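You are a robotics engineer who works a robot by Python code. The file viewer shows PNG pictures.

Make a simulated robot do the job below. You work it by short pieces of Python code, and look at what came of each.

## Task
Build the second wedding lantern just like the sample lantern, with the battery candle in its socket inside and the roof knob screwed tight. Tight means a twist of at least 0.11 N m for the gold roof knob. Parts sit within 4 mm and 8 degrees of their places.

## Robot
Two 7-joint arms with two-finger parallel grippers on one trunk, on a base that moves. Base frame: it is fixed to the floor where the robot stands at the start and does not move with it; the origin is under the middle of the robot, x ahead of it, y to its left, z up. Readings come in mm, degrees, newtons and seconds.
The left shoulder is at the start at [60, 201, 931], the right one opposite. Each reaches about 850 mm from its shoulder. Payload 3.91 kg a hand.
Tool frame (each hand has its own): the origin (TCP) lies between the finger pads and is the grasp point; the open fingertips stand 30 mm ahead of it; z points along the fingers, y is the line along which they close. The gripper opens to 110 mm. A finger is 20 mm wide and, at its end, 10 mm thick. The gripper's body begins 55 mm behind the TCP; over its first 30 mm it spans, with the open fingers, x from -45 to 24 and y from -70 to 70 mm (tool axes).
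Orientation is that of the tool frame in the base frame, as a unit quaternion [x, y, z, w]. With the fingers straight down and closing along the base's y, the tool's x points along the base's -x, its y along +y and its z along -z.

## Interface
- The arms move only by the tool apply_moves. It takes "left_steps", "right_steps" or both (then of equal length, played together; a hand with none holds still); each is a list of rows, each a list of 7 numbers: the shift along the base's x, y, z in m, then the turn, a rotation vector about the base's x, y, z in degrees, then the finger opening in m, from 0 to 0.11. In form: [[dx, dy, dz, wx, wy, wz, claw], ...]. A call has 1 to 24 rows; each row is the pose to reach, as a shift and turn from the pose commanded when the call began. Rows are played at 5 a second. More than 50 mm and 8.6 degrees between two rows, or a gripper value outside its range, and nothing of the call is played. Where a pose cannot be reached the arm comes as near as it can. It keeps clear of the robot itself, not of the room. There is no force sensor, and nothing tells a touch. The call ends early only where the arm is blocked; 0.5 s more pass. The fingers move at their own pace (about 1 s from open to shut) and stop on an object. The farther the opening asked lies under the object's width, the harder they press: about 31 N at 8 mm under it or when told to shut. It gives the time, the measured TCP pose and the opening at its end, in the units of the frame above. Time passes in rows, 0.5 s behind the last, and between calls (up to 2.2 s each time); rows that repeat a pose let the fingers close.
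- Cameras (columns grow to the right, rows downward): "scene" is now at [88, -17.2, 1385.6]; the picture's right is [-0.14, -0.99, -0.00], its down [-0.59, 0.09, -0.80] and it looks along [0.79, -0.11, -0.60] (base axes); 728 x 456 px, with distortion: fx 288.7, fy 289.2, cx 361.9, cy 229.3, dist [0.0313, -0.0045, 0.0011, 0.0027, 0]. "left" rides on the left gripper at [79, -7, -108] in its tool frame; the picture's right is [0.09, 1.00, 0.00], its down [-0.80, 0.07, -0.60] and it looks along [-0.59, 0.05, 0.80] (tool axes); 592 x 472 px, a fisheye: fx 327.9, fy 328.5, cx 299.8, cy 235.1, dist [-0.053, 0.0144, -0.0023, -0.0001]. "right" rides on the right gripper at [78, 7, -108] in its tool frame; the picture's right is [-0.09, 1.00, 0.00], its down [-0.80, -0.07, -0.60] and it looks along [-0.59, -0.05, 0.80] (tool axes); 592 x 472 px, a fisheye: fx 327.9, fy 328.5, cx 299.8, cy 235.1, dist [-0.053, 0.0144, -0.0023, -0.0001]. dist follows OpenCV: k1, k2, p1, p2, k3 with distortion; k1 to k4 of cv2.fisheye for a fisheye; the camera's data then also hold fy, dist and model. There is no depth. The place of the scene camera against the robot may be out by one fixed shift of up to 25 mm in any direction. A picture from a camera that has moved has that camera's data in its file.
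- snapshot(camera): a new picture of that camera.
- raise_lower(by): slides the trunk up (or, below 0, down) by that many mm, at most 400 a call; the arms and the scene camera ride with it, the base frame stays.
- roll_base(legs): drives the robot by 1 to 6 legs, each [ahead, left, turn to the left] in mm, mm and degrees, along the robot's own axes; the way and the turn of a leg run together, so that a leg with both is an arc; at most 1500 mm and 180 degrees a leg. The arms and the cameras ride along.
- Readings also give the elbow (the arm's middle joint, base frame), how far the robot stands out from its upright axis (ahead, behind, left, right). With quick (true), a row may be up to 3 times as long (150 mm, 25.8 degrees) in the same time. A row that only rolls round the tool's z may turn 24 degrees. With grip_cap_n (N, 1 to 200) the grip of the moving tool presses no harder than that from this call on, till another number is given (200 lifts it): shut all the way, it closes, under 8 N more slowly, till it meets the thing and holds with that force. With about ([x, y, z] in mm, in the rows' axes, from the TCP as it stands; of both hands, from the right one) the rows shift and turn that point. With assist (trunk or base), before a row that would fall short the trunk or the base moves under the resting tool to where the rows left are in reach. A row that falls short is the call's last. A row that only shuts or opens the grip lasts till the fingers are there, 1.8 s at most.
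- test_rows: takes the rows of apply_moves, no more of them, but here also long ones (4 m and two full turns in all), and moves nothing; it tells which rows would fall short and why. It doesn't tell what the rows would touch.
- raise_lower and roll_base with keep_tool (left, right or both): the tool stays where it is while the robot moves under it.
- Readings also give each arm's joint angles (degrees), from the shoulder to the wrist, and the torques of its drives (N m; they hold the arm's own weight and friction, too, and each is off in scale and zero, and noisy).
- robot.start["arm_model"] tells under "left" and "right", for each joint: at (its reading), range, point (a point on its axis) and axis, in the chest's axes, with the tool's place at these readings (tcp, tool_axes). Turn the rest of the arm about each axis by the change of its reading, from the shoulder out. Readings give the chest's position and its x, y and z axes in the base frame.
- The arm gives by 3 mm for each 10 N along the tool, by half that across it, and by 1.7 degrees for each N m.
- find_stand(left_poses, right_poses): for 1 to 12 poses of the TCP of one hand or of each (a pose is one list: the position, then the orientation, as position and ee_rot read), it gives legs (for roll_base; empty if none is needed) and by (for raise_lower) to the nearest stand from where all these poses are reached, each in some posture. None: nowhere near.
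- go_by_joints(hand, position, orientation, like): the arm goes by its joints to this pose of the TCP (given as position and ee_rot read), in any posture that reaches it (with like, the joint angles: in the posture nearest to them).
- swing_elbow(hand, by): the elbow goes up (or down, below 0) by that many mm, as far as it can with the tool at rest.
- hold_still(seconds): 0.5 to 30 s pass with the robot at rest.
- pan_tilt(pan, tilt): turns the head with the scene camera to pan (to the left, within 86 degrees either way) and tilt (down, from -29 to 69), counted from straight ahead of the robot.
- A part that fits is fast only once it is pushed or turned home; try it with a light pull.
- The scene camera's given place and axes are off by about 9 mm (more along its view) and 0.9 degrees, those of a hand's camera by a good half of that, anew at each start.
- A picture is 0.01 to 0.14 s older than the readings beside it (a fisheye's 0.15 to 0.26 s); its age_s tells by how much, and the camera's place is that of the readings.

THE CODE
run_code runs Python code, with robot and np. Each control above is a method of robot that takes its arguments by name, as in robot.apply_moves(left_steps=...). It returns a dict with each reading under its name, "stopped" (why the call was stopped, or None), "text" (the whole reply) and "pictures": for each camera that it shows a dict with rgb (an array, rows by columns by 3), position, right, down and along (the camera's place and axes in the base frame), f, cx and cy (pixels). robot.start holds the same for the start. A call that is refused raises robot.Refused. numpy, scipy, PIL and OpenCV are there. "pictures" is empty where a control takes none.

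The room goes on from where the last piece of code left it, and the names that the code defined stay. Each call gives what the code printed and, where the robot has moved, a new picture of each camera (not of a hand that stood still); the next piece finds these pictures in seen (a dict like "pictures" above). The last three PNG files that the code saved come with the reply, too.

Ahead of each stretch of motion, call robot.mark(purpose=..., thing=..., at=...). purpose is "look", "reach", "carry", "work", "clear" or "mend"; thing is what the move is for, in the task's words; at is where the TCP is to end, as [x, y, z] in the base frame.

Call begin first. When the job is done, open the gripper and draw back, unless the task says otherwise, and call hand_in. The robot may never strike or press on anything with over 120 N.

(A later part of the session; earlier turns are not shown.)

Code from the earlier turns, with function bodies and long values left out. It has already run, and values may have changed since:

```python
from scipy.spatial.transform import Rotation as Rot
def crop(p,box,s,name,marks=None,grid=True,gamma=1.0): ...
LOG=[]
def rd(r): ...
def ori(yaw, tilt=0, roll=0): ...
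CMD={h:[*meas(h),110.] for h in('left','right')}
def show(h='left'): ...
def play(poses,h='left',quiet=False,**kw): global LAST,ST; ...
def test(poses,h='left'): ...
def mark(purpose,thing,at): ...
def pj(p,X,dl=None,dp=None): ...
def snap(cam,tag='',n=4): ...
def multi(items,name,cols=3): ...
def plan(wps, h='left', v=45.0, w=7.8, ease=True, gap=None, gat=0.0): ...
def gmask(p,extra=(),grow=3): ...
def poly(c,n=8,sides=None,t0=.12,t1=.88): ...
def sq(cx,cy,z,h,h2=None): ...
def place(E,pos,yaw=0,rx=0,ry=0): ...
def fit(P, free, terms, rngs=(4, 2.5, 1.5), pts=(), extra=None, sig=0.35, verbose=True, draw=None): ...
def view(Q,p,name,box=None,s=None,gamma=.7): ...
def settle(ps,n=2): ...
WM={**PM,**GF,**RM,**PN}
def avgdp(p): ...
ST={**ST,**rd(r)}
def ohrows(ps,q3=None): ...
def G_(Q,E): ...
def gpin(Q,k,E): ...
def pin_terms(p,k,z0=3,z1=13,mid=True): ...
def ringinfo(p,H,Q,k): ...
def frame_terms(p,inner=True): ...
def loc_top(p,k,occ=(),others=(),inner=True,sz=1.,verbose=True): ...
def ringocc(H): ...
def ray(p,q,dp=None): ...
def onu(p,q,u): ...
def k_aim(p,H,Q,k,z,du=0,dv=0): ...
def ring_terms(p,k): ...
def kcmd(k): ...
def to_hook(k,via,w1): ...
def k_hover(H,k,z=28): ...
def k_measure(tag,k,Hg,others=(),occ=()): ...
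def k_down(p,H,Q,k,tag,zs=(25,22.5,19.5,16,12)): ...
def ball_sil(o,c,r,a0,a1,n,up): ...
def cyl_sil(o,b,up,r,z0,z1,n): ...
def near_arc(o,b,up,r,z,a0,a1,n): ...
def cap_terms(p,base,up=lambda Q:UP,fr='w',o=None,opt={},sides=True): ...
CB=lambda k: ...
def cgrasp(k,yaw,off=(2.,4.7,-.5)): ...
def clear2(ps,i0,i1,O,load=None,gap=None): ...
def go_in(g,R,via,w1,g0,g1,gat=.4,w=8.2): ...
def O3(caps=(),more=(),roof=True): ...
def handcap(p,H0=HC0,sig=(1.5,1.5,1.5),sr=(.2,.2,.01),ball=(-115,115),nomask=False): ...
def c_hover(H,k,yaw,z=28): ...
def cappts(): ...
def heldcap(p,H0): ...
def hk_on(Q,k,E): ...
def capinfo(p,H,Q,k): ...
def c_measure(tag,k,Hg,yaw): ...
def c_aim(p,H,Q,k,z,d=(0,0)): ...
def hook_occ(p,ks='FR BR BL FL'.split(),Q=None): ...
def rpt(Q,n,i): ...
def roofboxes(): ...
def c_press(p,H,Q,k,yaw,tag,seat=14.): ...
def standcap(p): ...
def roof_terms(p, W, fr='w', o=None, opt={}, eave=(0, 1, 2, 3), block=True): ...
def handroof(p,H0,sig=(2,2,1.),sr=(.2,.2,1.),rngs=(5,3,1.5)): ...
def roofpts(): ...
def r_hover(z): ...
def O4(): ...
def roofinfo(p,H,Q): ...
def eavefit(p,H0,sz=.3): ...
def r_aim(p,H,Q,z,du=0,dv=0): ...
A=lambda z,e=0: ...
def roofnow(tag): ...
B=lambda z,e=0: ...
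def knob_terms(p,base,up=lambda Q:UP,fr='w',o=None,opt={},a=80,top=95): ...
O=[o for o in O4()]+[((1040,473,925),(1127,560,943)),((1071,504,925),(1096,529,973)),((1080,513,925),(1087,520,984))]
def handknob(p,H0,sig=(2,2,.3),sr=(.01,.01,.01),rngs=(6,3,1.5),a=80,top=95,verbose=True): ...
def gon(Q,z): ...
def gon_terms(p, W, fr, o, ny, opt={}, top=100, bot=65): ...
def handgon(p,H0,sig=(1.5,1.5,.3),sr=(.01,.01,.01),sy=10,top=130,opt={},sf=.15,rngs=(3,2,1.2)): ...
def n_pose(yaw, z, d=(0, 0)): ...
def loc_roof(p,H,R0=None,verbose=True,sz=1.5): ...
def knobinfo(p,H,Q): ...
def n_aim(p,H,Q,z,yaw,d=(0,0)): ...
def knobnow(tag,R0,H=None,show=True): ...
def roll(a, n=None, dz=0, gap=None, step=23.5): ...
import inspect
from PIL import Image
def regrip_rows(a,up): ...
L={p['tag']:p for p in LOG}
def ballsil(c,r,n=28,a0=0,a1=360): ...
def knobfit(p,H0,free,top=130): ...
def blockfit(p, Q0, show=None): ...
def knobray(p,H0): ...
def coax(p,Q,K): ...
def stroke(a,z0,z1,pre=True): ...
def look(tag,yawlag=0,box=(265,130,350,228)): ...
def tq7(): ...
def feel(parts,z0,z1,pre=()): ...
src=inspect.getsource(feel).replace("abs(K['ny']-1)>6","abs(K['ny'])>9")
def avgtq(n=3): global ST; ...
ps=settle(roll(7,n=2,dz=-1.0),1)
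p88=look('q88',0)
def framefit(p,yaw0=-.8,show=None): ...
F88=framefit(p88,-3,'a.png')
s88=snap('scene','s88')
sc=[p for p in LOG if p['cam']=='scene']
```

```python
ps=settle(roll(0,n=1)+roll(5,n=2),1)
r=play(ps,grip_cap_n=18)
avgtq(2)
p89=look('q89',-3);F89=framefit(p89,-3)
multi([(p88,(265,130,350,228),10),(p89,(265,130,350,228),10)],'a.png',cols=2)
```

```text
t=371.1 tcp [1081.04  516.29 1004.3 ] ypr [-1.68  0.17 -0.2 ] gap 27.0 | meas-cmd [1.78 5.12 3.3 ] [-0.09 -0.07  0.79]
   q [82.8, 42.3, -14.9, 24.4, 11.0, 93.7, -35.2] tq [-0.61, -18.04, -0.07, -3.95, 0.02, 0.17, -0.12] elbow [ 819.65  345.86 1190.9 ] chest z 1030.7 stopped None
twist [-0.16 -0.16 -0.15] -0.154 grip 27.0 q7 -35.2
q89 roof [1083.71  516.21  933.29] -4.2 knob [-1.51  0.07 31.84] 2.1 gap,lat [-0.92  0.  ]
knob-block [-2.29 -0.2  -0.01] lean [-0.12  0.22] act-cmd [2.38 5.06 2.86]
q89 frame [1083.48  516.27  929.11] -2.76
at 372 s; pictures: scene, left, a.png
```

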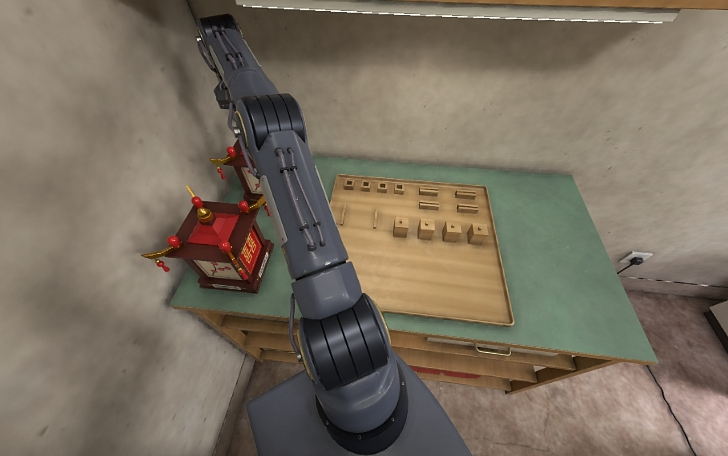

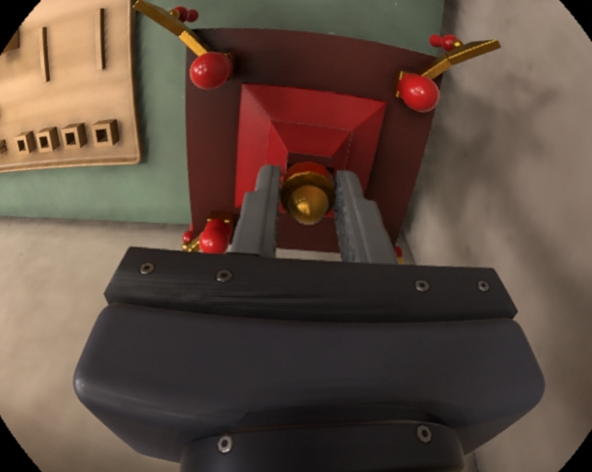

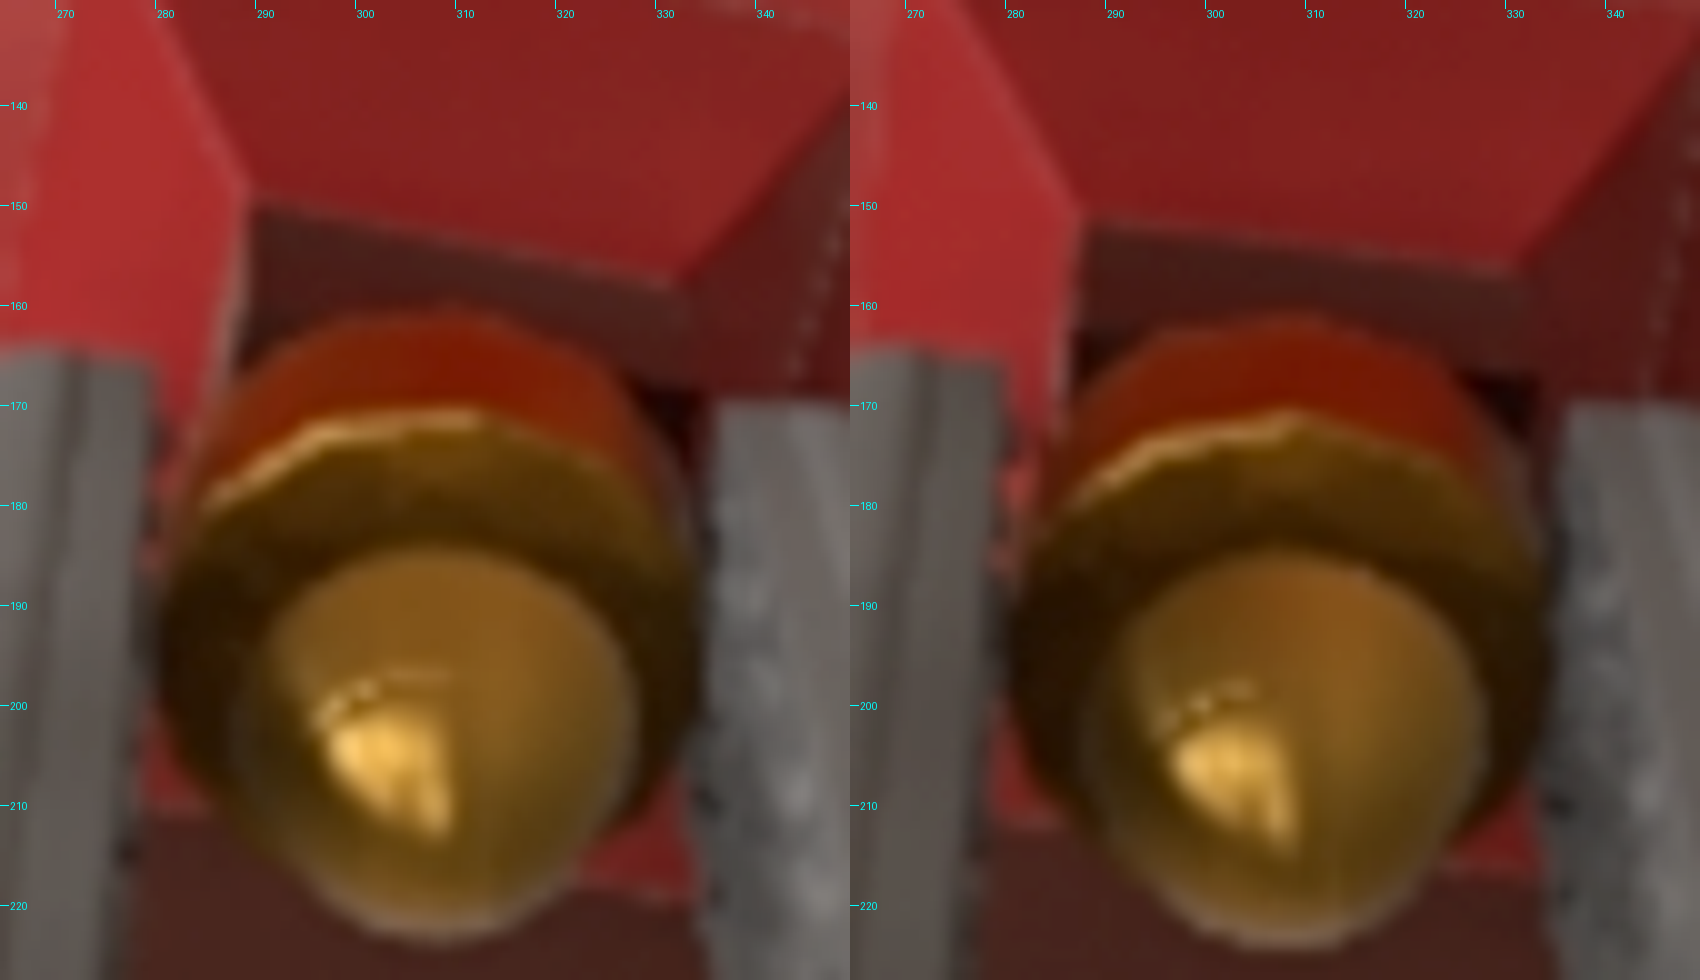

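```python
p,R,g=CMD['left']
ps=[(p,R,0.)]*4+settle(roll(1.2,n=1),1)
r=play(ps,grip_cap_n=32)
v=avgtq(2)
p90=look('q90',-3);F90=framefit(p90,-3)
multi([(p89,(265,130,350,228),10),(p90,(265,130,350,228),10)],'a.png',cols=2)
```

```text
t=373.5 tcp [1081.04  516.29 1004.3 ] ypr [-2.88  0.03 -0.11] gap 26.9 | meas-cmd [1.78 5.12 3.3 ] [0.   0.07 0.79]
   q [82.8, 42.3, -14.8, 24.4, 10.8, 93.8, -36.3] tq [-0.93, -18.11, -0.11, -4.75, -0.14, 0.26, -0.17] elbow [ 819.65  345.86 1190.9 ] chest z 1030.7 stopped None
twist [-0.21 -0.19 -0.25] -0.214 grip 26.9 q7 -36.4
q90 roof [1083.05  515.93  933.14] -4.1 knob [-1.55 -0.07 31.84] -4.9 gap,lat [-0.85 -0.07]
knob-block [-2.33 -0.07  0.08] lean [0.03 0.1 ] act-cmd [1.75 4.84 2.81]
q90 frame [1082.82  516.03  929.05] -2.79
at 374 s; pictures: scene, a.png
```

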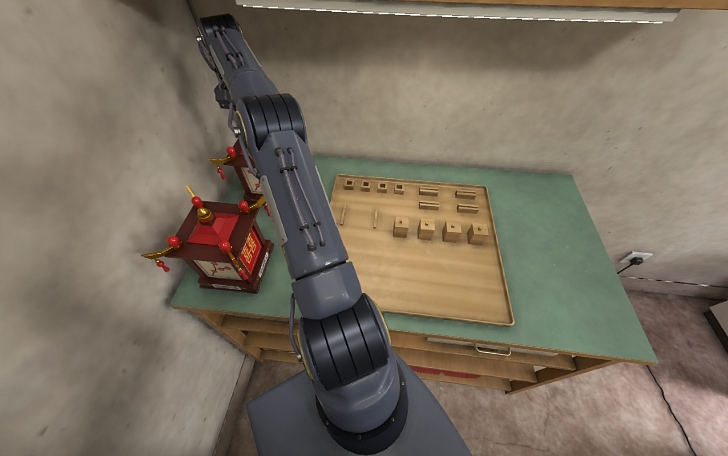

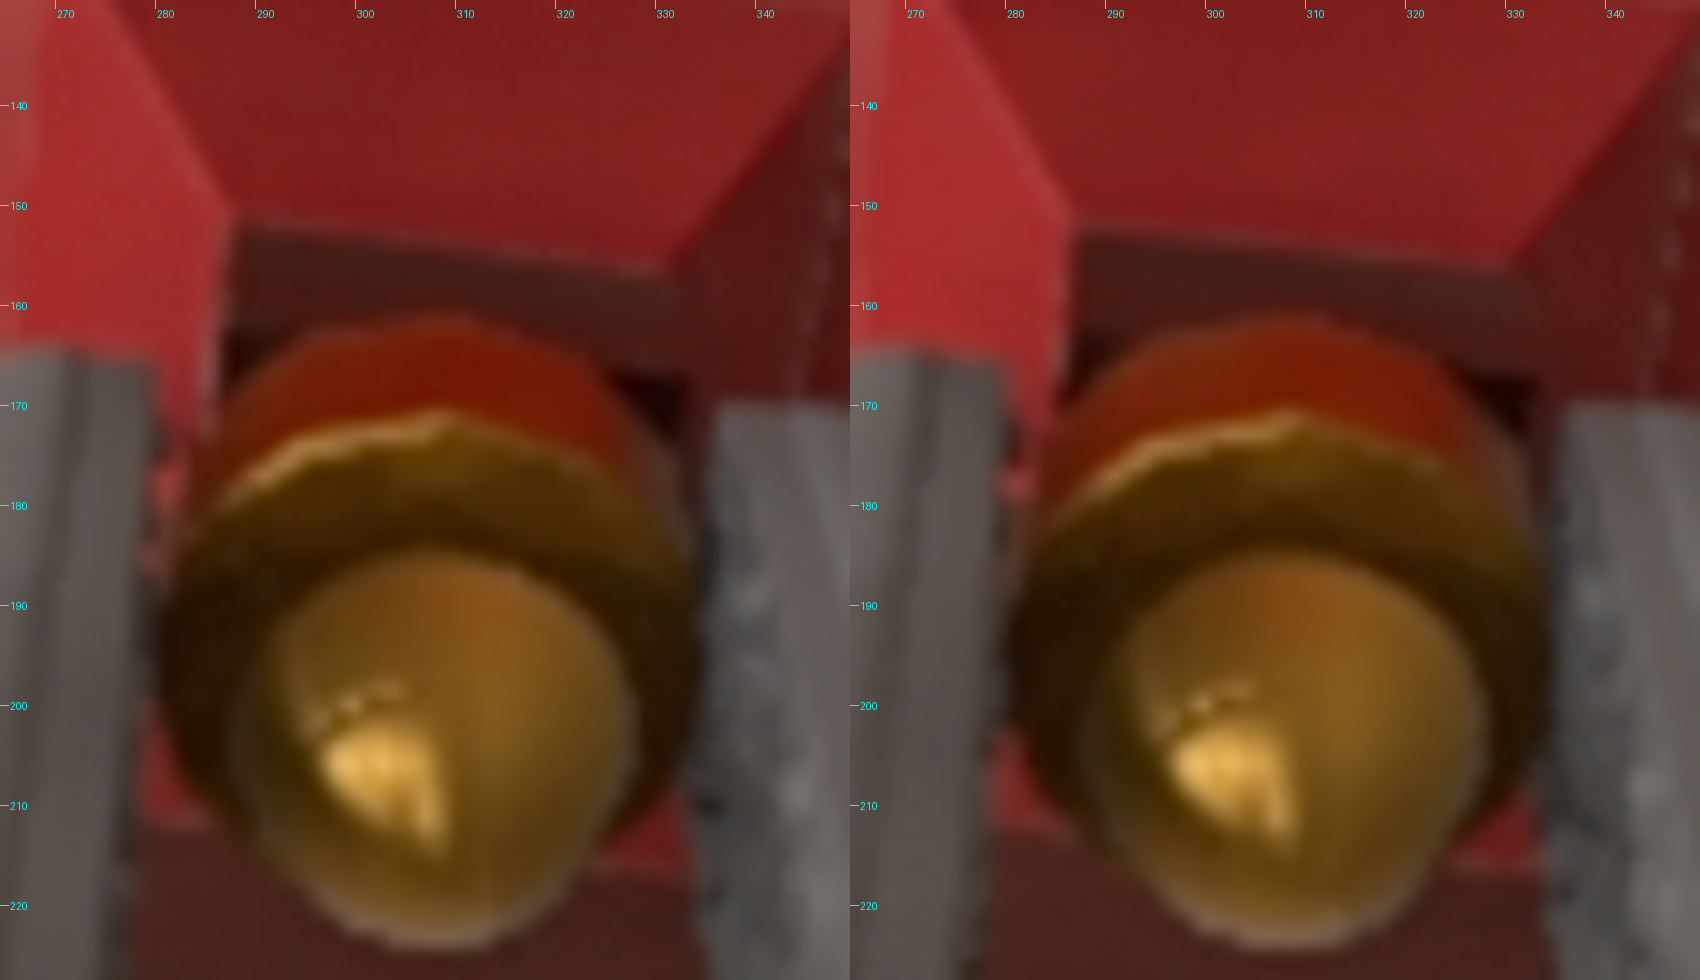

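```python
r=play(settle(roll(3,n=2),1))
v=avgtq(2)
p91=look('q91',-3);F91=framefit(p91,-3)
multi([(p90,(265,130,350,228),10),(p91,(265,130,350,228),10)],'a.png',cols=2)
```

```text
t=375.1 tcp [1080.9   516.12 1004.3 ] ypr [-5.71  0.25 -0.05] gap 26.9 | meas-cmd [1.64 4.95 3.3 ] [ 0.04 -0.15  0.96]
   q [82.7, 42.0, -14.5, 25.0, 10.5, 93.3, -39.1] tq [-0.84, -17.04, 0.49, -3.82, -0.09, 0.19, -0.21] elbow [ 820.19  343.79 1192.  ] chest z 1030.7 stopped None
twist [-0.25 -0.15 -0.17] -0.187 grip 26.9 q7 -39.2
q91 roof [1082.86  515.95  933.94] -4.2 knob [-1.62  0.16 31.84] -1.8 gap,lat [-0.96  0.17]
knob-block [-2.42  0.06 -0.03] lean [-0.18  0.01] act-cmd [1.36 4.93 3.49]
q91 frame [1082.59  516.1   929.86] -2.76
at 376 s; pictures: scene, a.png
```

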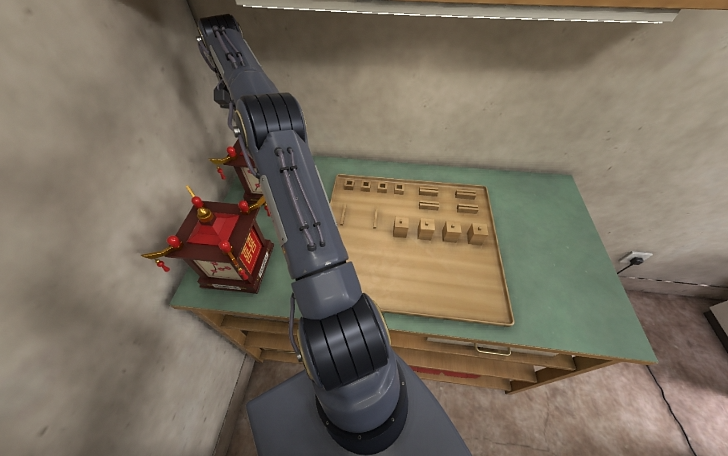

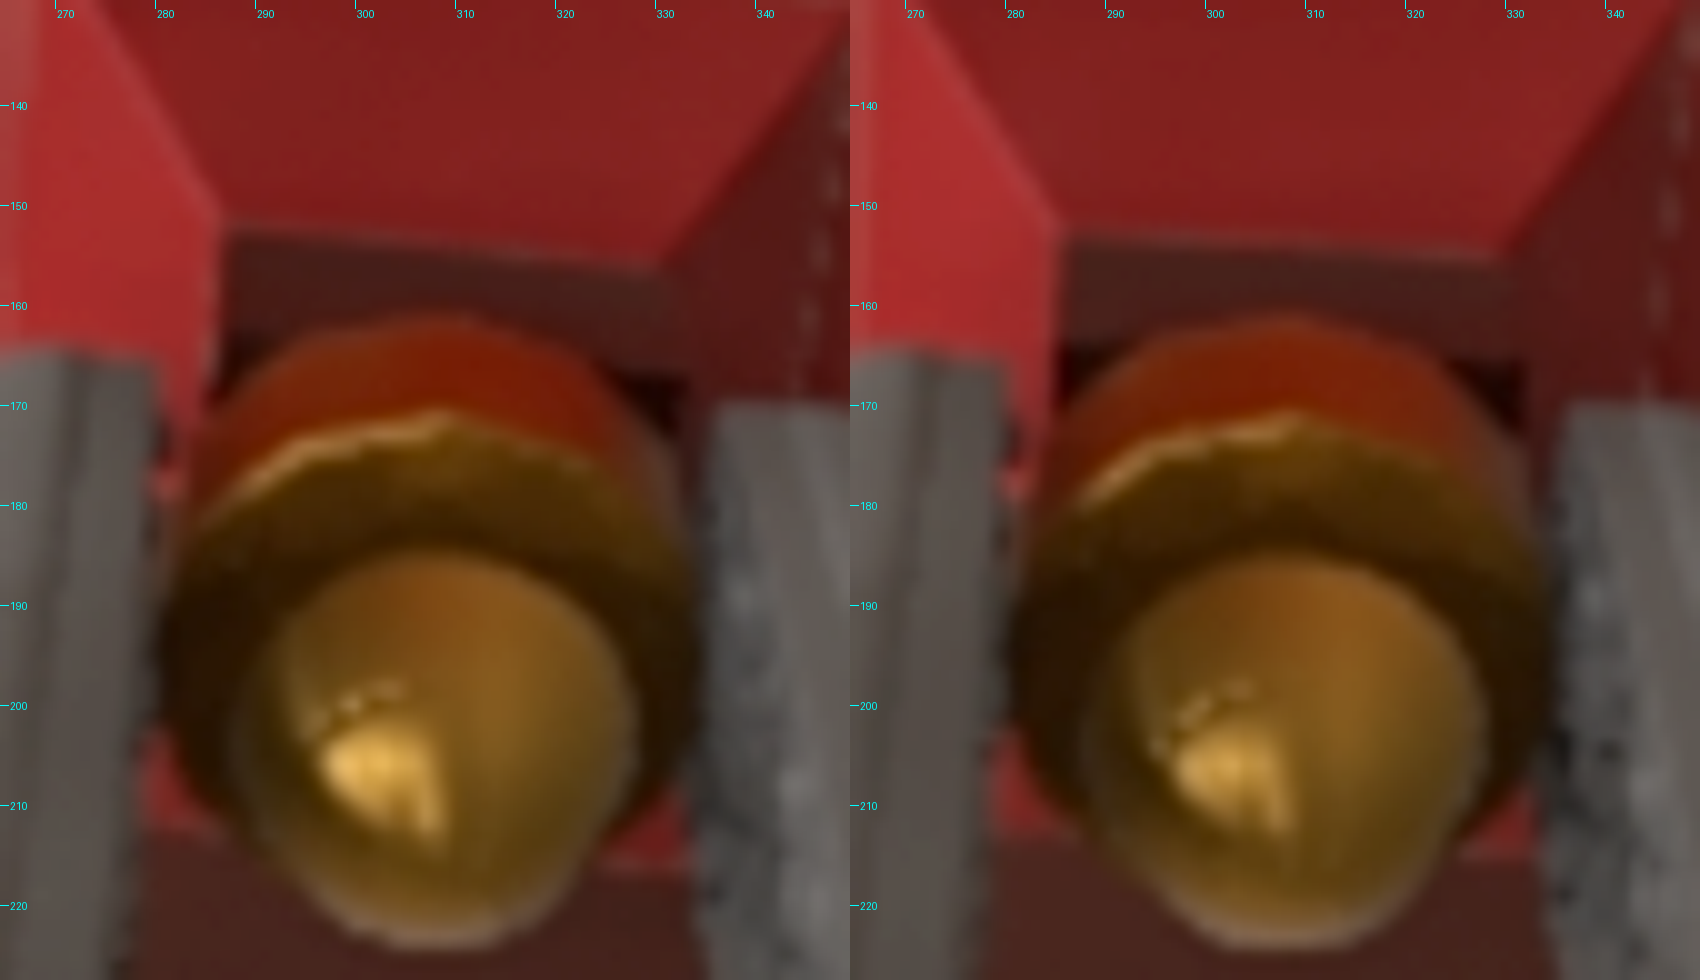

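```python
r=play(settle(roll(12,n=3),1))
v=avgtq(3)
p92=look('q92',-3);F92=framefit(p92,-3)
multi([(p91,(265,130,350,228),10),(p92,(265,130,350,228),10)],'a.png',cols=2)
```

```text
t=377.1 tcp [1080.54  515.95 1002.6 ] ypr [-16.44   0.15  -0.07] gap 27.3 | meas-cmd [1.28 4.77 1.6 ] [ 0.01 -0.03  2.23]
   q [83.1, 42.0, -13.3, 25.1, 9.6, 93.3, -49.8] tq [-1.21, -18.32, -0.22, -4.87, -0.06, 0.05, -0.74] elbow [ 817.52  349.16 1190.3 ] chest z 1030.7 stopped None
twist [-0.78 -0.79 -0.76 -0.75] -0.767 grip 26.8 q7 -49.9
q92 roof [1084.25  514.91  933.21] -4.4 knob [ 2.25 -0.72 31.84] 0.2 gap,lat [-10.89  -0.05]
knob-block [-3.46  0.76 -0.32] lean [-0.16  0.07] act-cmd [1.73 4.56 2.47]
q92 frame [1083.7   515.01  929.12] -2.92
at 379 s; pictures: scene, left, a.png
```

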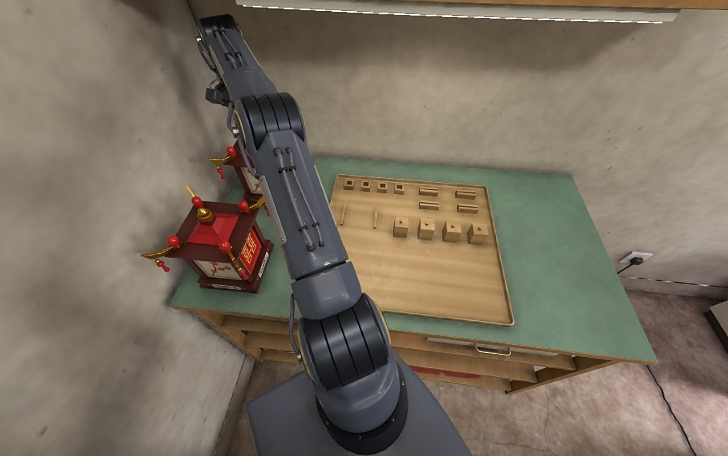

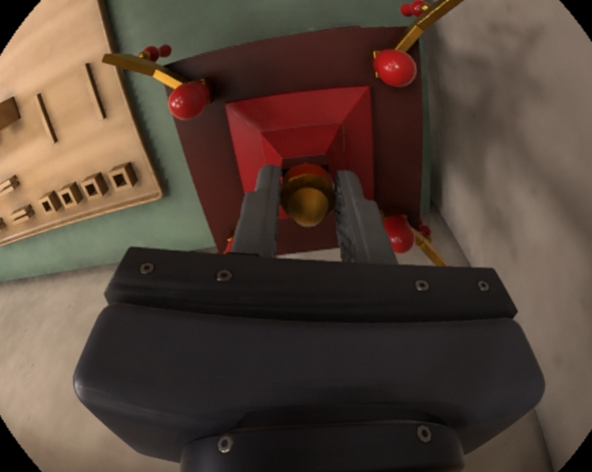

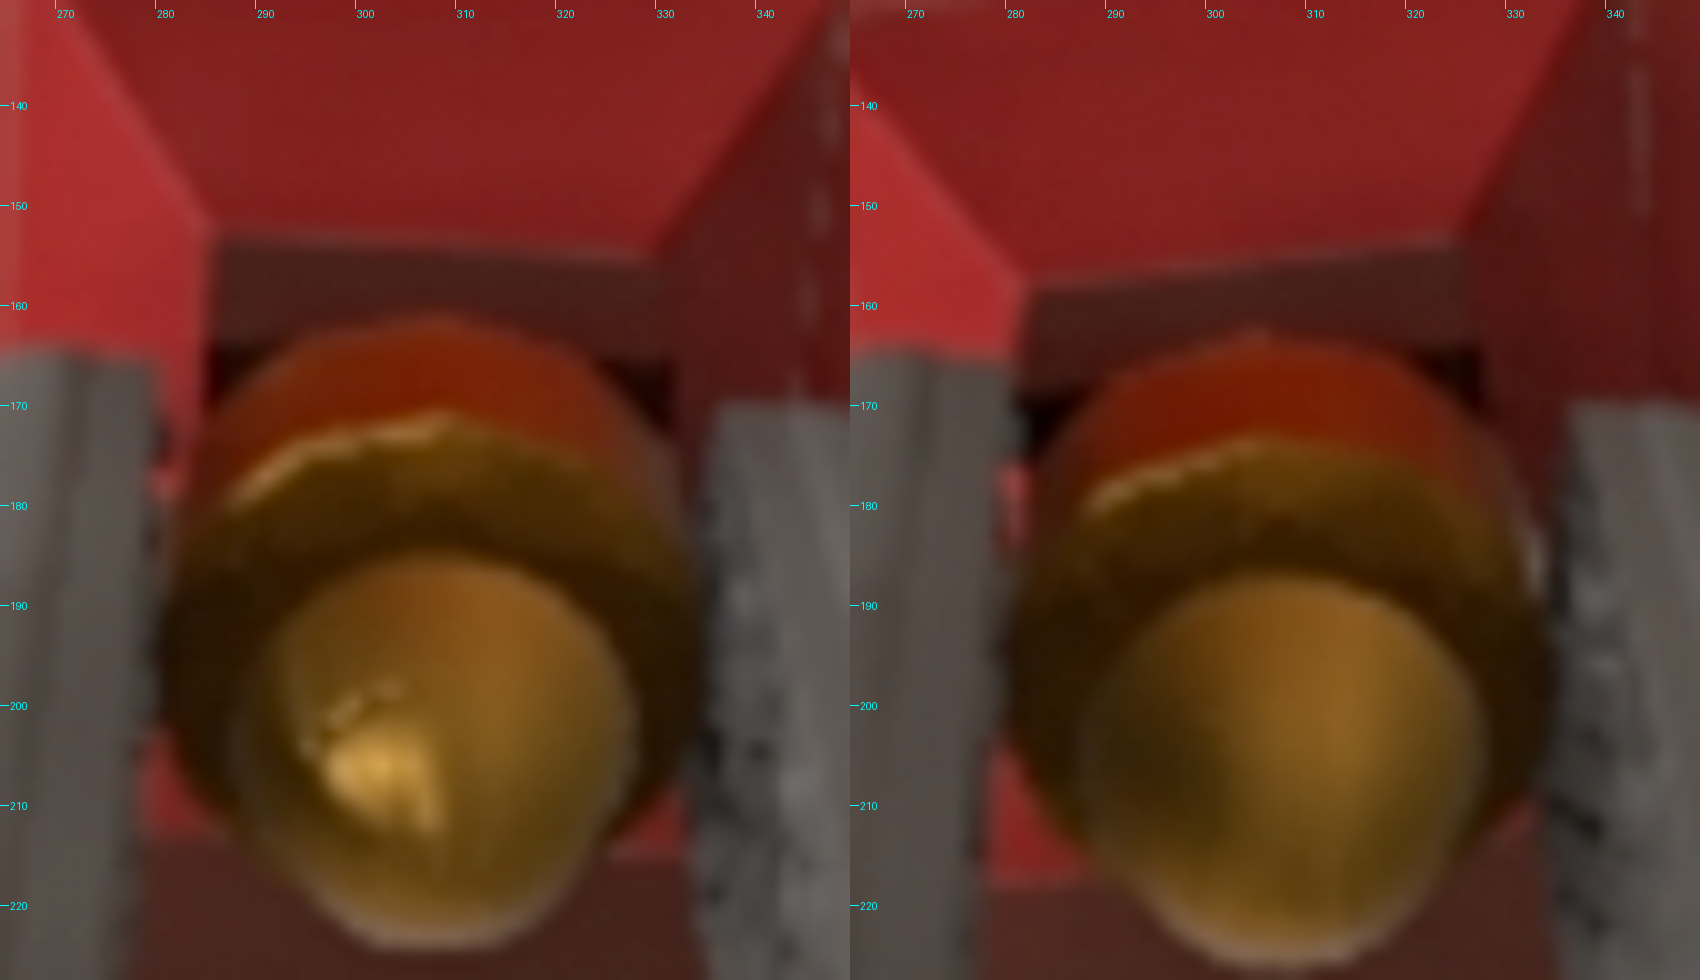

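```python
p,R,g=CMD['left'];p=p+[0,0,2.5];R=R*Rot.from_euler('z',-1.3,degrees=True)
ps=[(p,R,0.),(p,R,48.)]
mark('clear','gold roof knob',p+[2.5,4.7,0])
r=play(ps)
p93=look('q93',-2);F93=framefit(p93,-2,'a.png')
```

```text
t=379.4 tcp [1083.29  514.82 1002.8 ] ypr [-16.95  -0.43  -0.17] gap 47.8 | meas-cmd [ 4.03  3.65 -0.7 ] [0.08 0.55 0.42]
   q [83.0, 42.8, -13.4, 23.3, 9.4, 94.6, -50.0] tq [-0.11, -19.82, 0.25, -6.3, -0.07, 0.1, 0.0] elbow [ 822.66  344.19 1188.1 ] chest z 1030.7 stopped None
q93 roof [1085.12  515.34  931.82] -3.1 knob [-1.95  1.41 31.84] -3.0 gap,lat [-0.39  0.01]
knob-block [-3.14 -0.72  0.61] lean [0.46 0.01] act-cmd [ 3.27  3.48 -0.49]
q93 frame [1084.46  515.45  928.33] -1.89
at 379 s; pictures: scene, left, a.png
```

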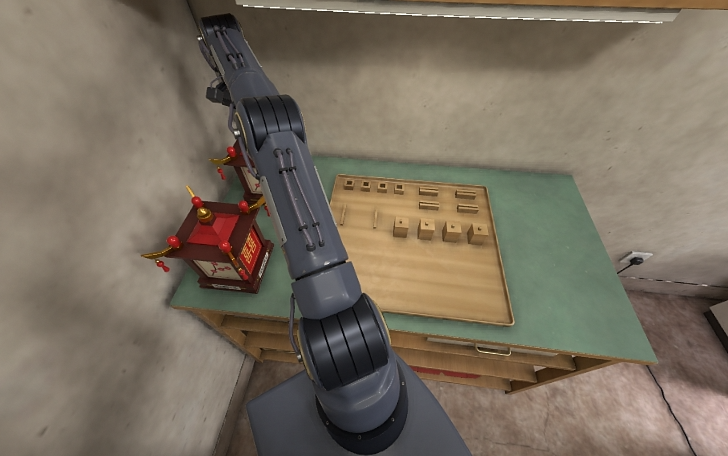

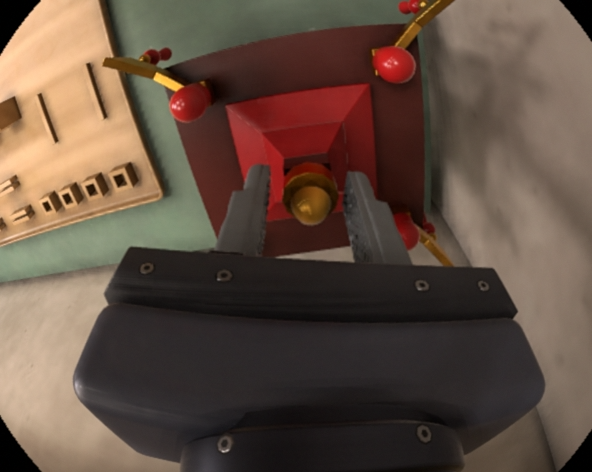

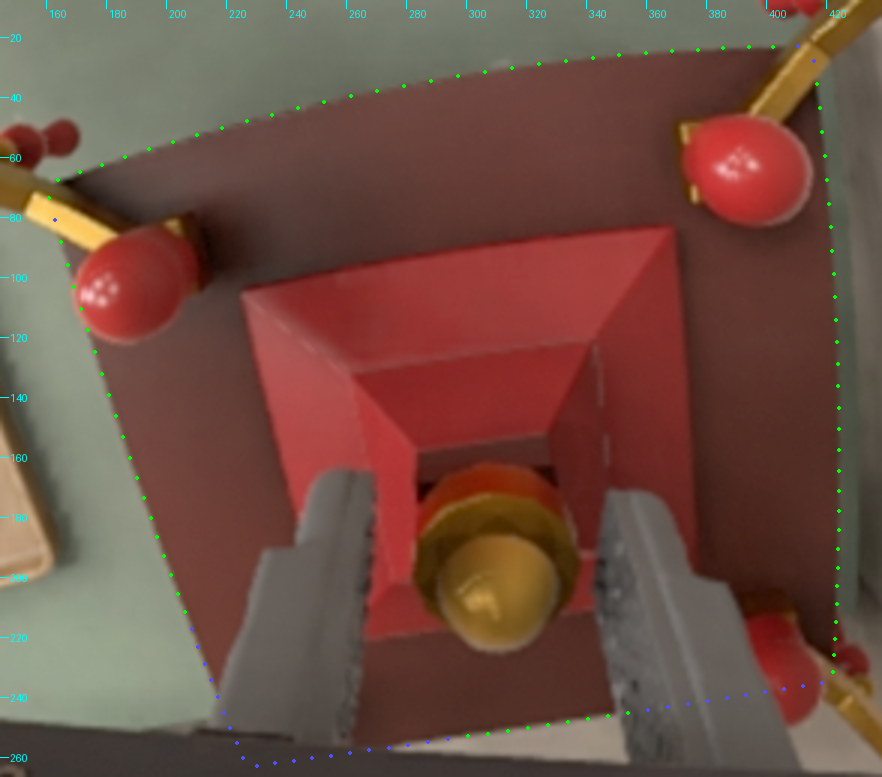

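```python
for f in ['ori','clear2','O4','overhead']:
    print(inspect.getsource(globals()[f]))
p,R,g=CMD['left']
wps=[(p+[-3,1,16],R),(p+[-40,10,26],R),(np.array([985,470,1036.]),ori(-5,6)),(np.array([915,320,1040.]),ori(22,25))]
ps=plan(wps,v=40)
print(len(ps));t=test(ps);ohrows(ps)
for x in ps: print(np.round(x[0]),np.round(x[1].apply([0,0,1]),2))
print(O.shape if hasattr(O,'shape') else type(O))
```

```text
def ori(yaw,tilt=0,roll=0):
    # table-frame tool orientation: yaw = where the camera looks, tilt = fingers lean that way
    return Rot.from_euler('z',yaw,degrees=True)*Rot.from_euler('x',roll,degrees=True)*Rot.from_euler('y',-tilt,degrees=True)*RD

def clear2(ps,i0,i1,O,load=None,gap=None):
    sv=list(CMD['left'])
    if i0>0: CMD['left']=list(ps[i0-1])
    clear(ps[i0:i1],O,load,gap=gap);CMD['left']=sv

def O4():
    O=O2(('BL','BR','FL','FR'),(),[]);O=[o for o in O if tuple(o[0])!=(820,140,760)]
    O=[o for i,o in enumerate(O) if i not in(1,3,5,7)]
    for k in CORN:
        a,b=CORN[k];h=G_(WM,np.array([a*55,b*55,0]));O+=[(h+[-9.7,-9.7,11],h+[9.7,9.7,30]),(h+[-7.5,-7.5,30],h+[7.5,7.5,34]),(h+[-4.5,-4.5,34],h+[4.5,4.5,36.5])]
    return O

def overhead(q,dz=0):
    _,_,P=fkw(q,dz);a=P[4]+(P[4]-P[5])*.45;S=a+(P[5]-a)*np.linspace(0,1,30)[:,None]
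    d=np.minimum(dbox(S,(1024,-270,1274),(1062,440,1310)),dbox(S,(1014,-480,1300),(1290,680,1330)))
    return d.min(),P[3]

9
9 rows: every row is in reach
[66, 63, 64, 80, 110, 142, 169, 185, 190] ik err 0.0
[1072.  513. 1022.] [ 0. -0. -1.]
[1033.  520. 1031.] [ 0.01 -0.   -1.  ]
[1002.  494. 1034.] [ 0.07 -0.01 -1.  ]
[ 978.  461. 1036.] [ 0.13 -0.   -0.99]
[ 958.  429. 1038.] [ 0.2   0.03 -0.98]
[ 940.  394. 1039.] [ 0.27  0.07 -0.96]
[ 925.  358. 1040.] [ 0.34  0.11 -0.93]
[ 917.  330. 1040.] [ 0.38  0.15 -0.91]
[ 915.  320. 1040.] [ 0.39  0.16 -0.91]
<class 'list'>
at 379 s; pictures: scene
```

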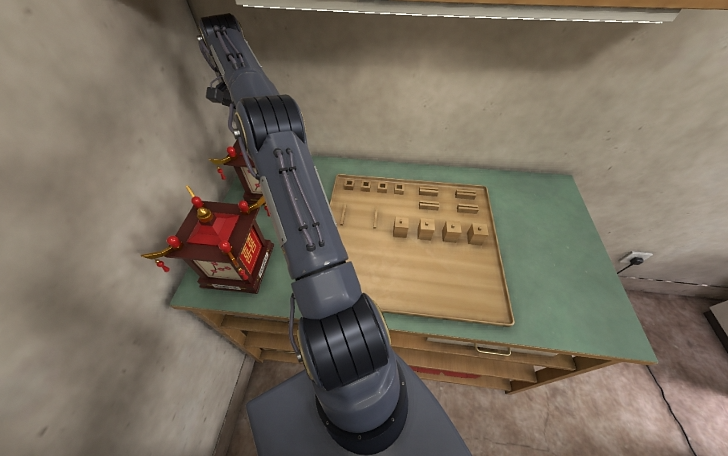

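```python
mark('clear','gold roof knob',ps[-1][0]+[2.5,4.7,0])
r=play(settle(ps,1))
p94=snap('left','q94');p94['dp']=avgdp(p94);L['q94']=p94;s94=snap('scene','s94')
Image.fromarray(p94['rgb']).resize((592*3,472*3),Image.LANCZOS).save('a.png')
crop(s94,(130,100,330,305),7,'b.png',gamma=.8)
```

```text
t=382.3 tcp [ 916.94  324.46 1038.7 ] ypr [22.37 24.97 -0.36] gap 47.8 | meas-cmd [ 1.94  4.46 -1.3 ] [-0.35 -0.11  0.37]
   q [71.5, -16.4, 2.7, 114.8, -14.4, 38.7, 16.5] tq [0.01, -6.95, 1.2, -5.89, -0.07, -0.54, 0.02] elbow [ 561.65  242.19 1366.6 ] chest z 1031.4 stopped None
at 382 s; pictures: scene, left, a.png, b.png
```

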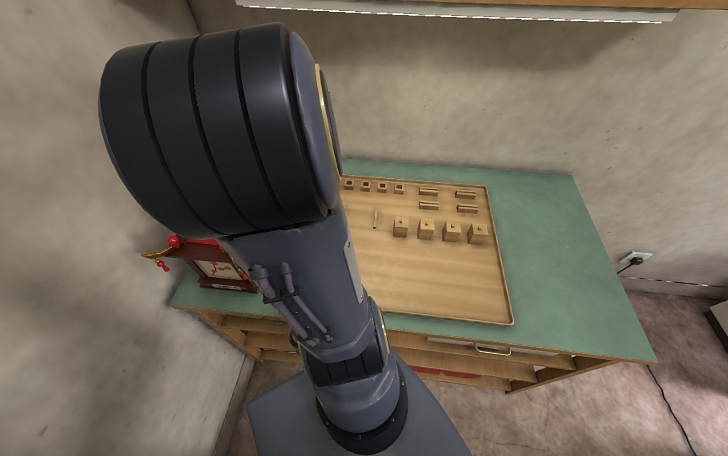

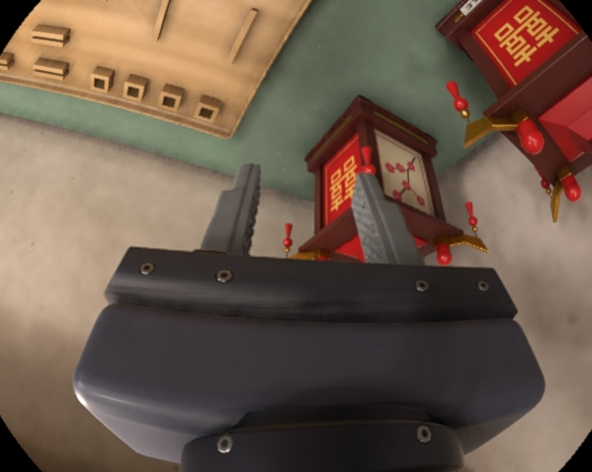

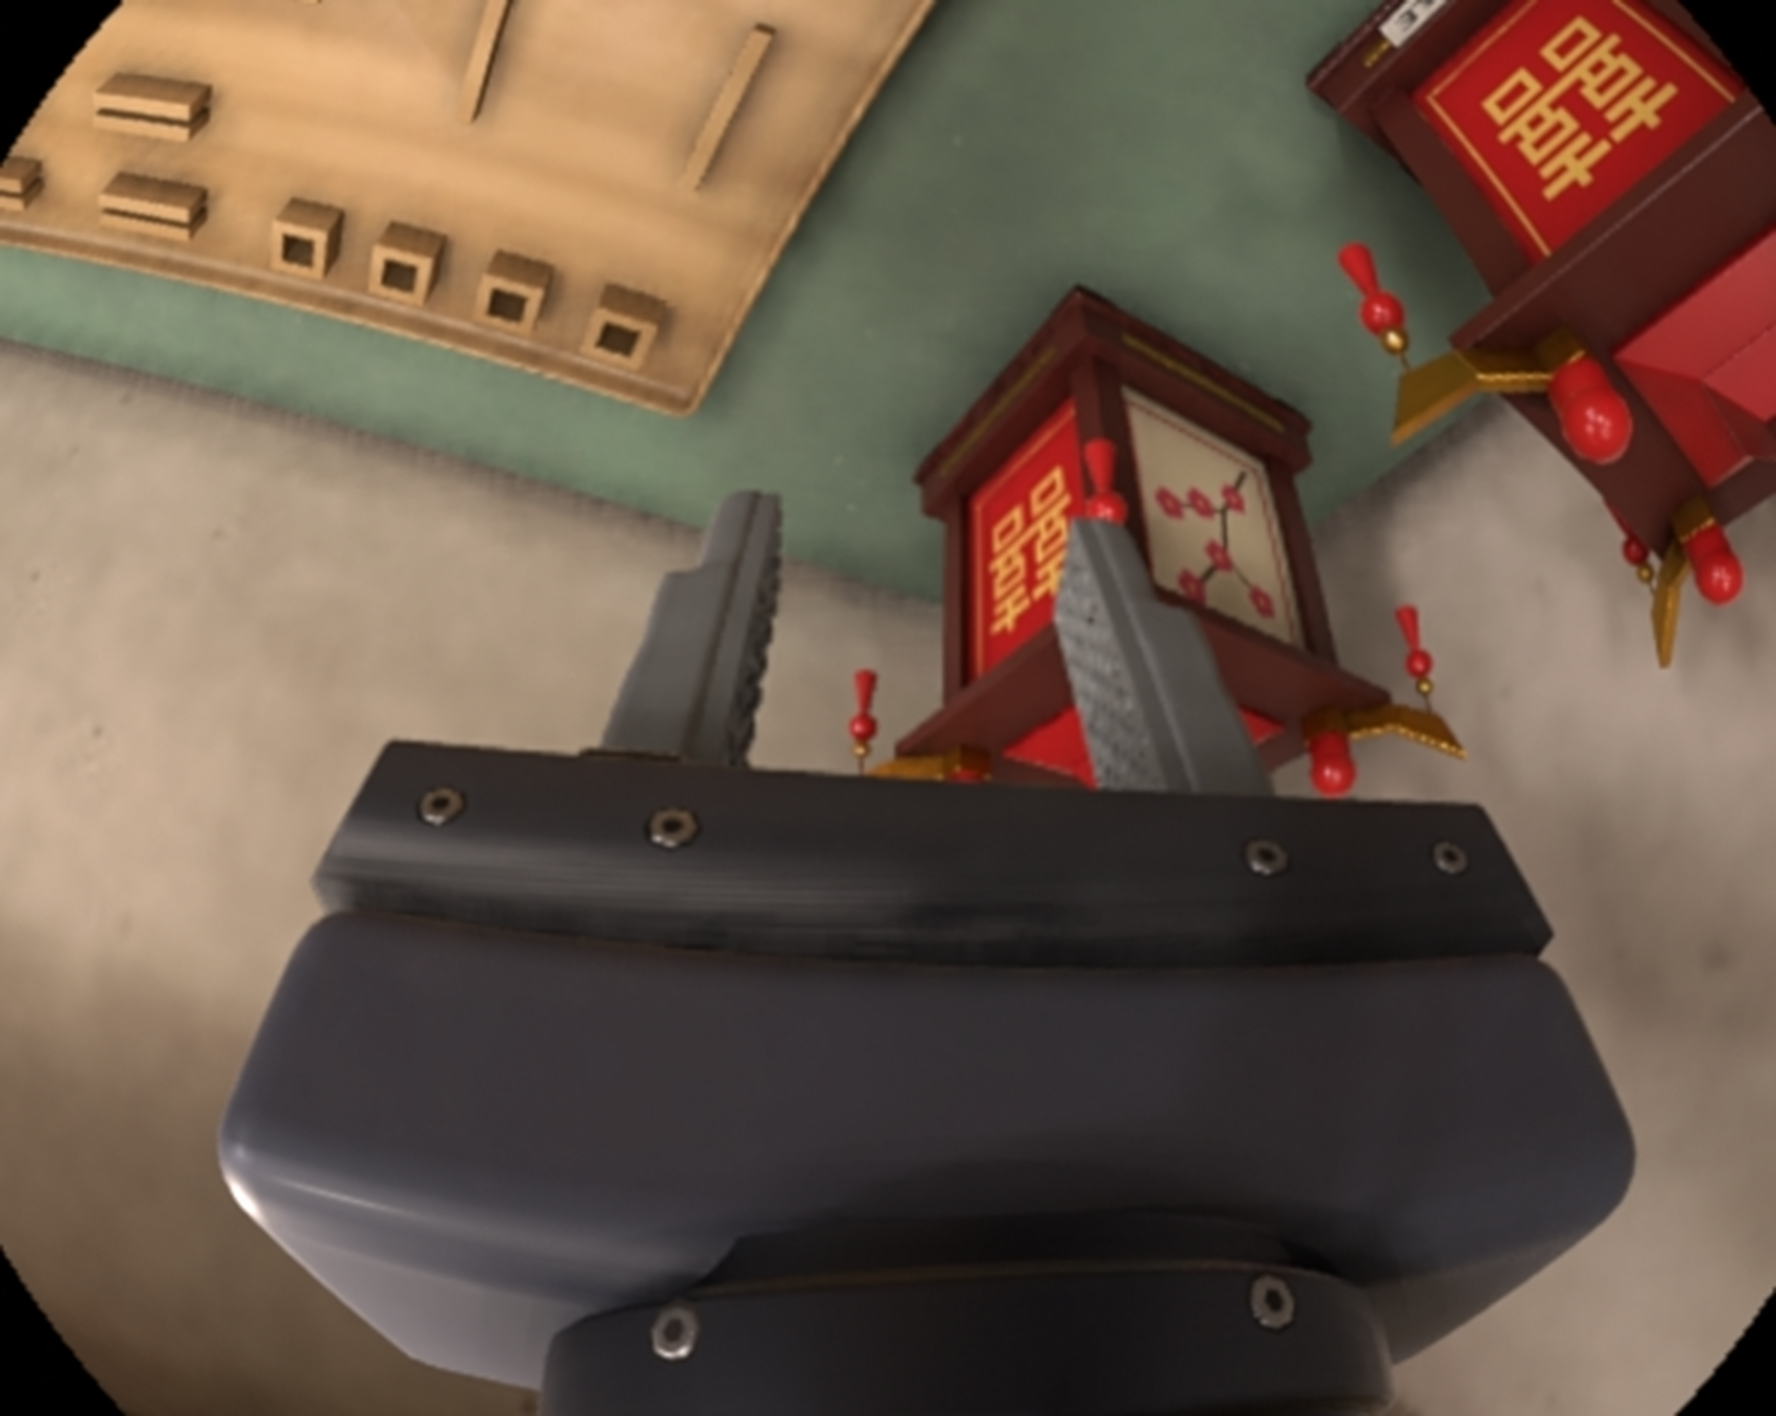

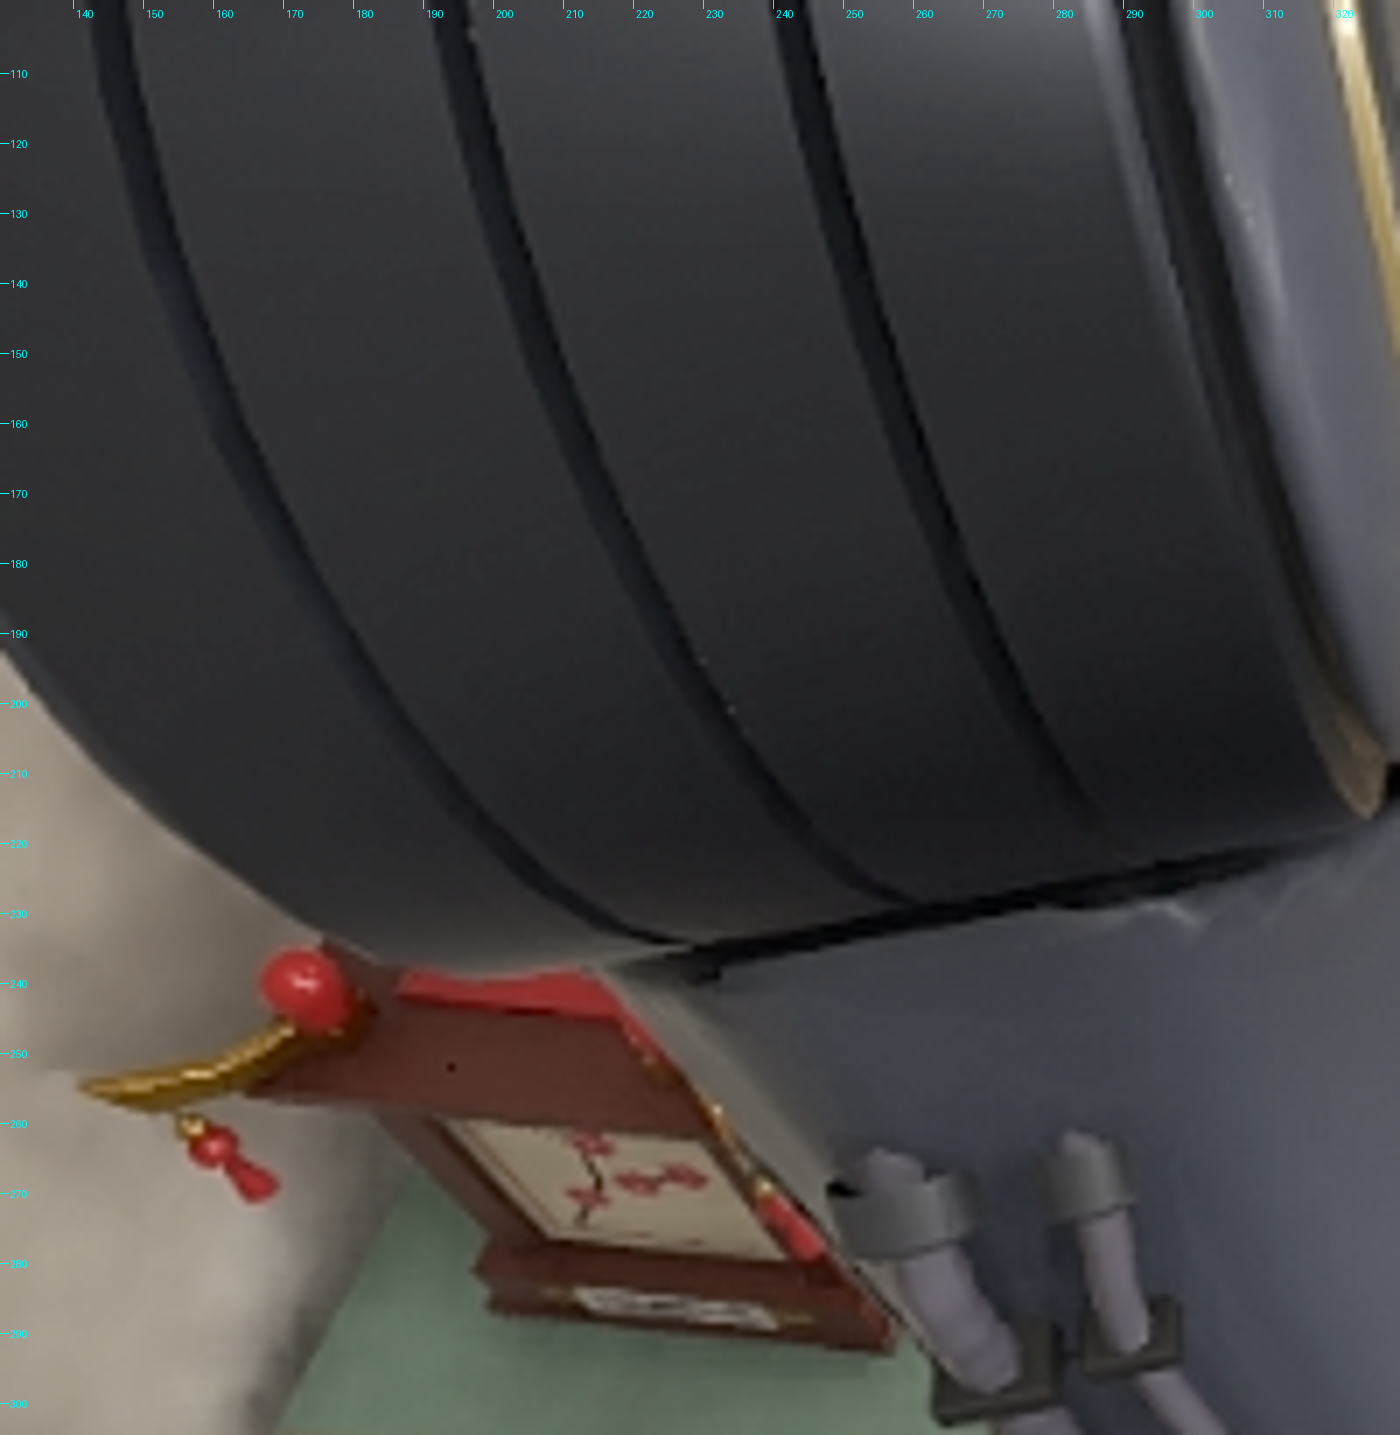

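```python
p=p94;p['occ']=[];p['msk']=gmask(p,grow=2)
B_=lambda Q,E:place(E,Q['b'],Q['byaw'])
T=[(p,lambda Q:B_(Q,poly(sq(0,0,-32,75),20,[0,3],.05,.95)),'w')]
b=np.array(WM['b']);print(b)
pts=np.concatenate([B_(WM,sq(0,0,0,WM['hb'])),B_(WM,sq(0,0,-20,75)),B_(WM,sq(0,0,-32,75)),G_({**WM,'g':np.array([1084.3,516.2,929.6]),'gyaw':-1.5},sq(0,0,0,78)),G_({**WM,'g':np.array([1084.3,516.2,929.6]),'gyaw':-1.5},sq(0,0,-6.3,78))])
crop(p,(280,85,500,275),7,'a.png',marks=pj(p,pts,None,p['dp']),gamma=.65)
# hooks, from the views from above after the last turn
for t,F in(('q93',F93),('q88',F88)):
    q=L[t];tips=[]
    for a,b_ in((1,1),(1,-1),(-1,1),(-1,-1)):
        tips+=[G_(F,np.array([a*(55+r_*.7071),b_*(55+r_*.7071),z_])) for r_,z_ in((0,30),(30,11),(59.4,27.4))]
    crop(q,(80,0,520,280),3.5,'b.png' if t=='q93' else 'c.png',marks=pj(q,np.array(tips),None,q['dp']),gamma=.8)
```

```text
[1084.6   516.54  791.99]
at 382 s; pictures: a.png, b.png, c.png
```

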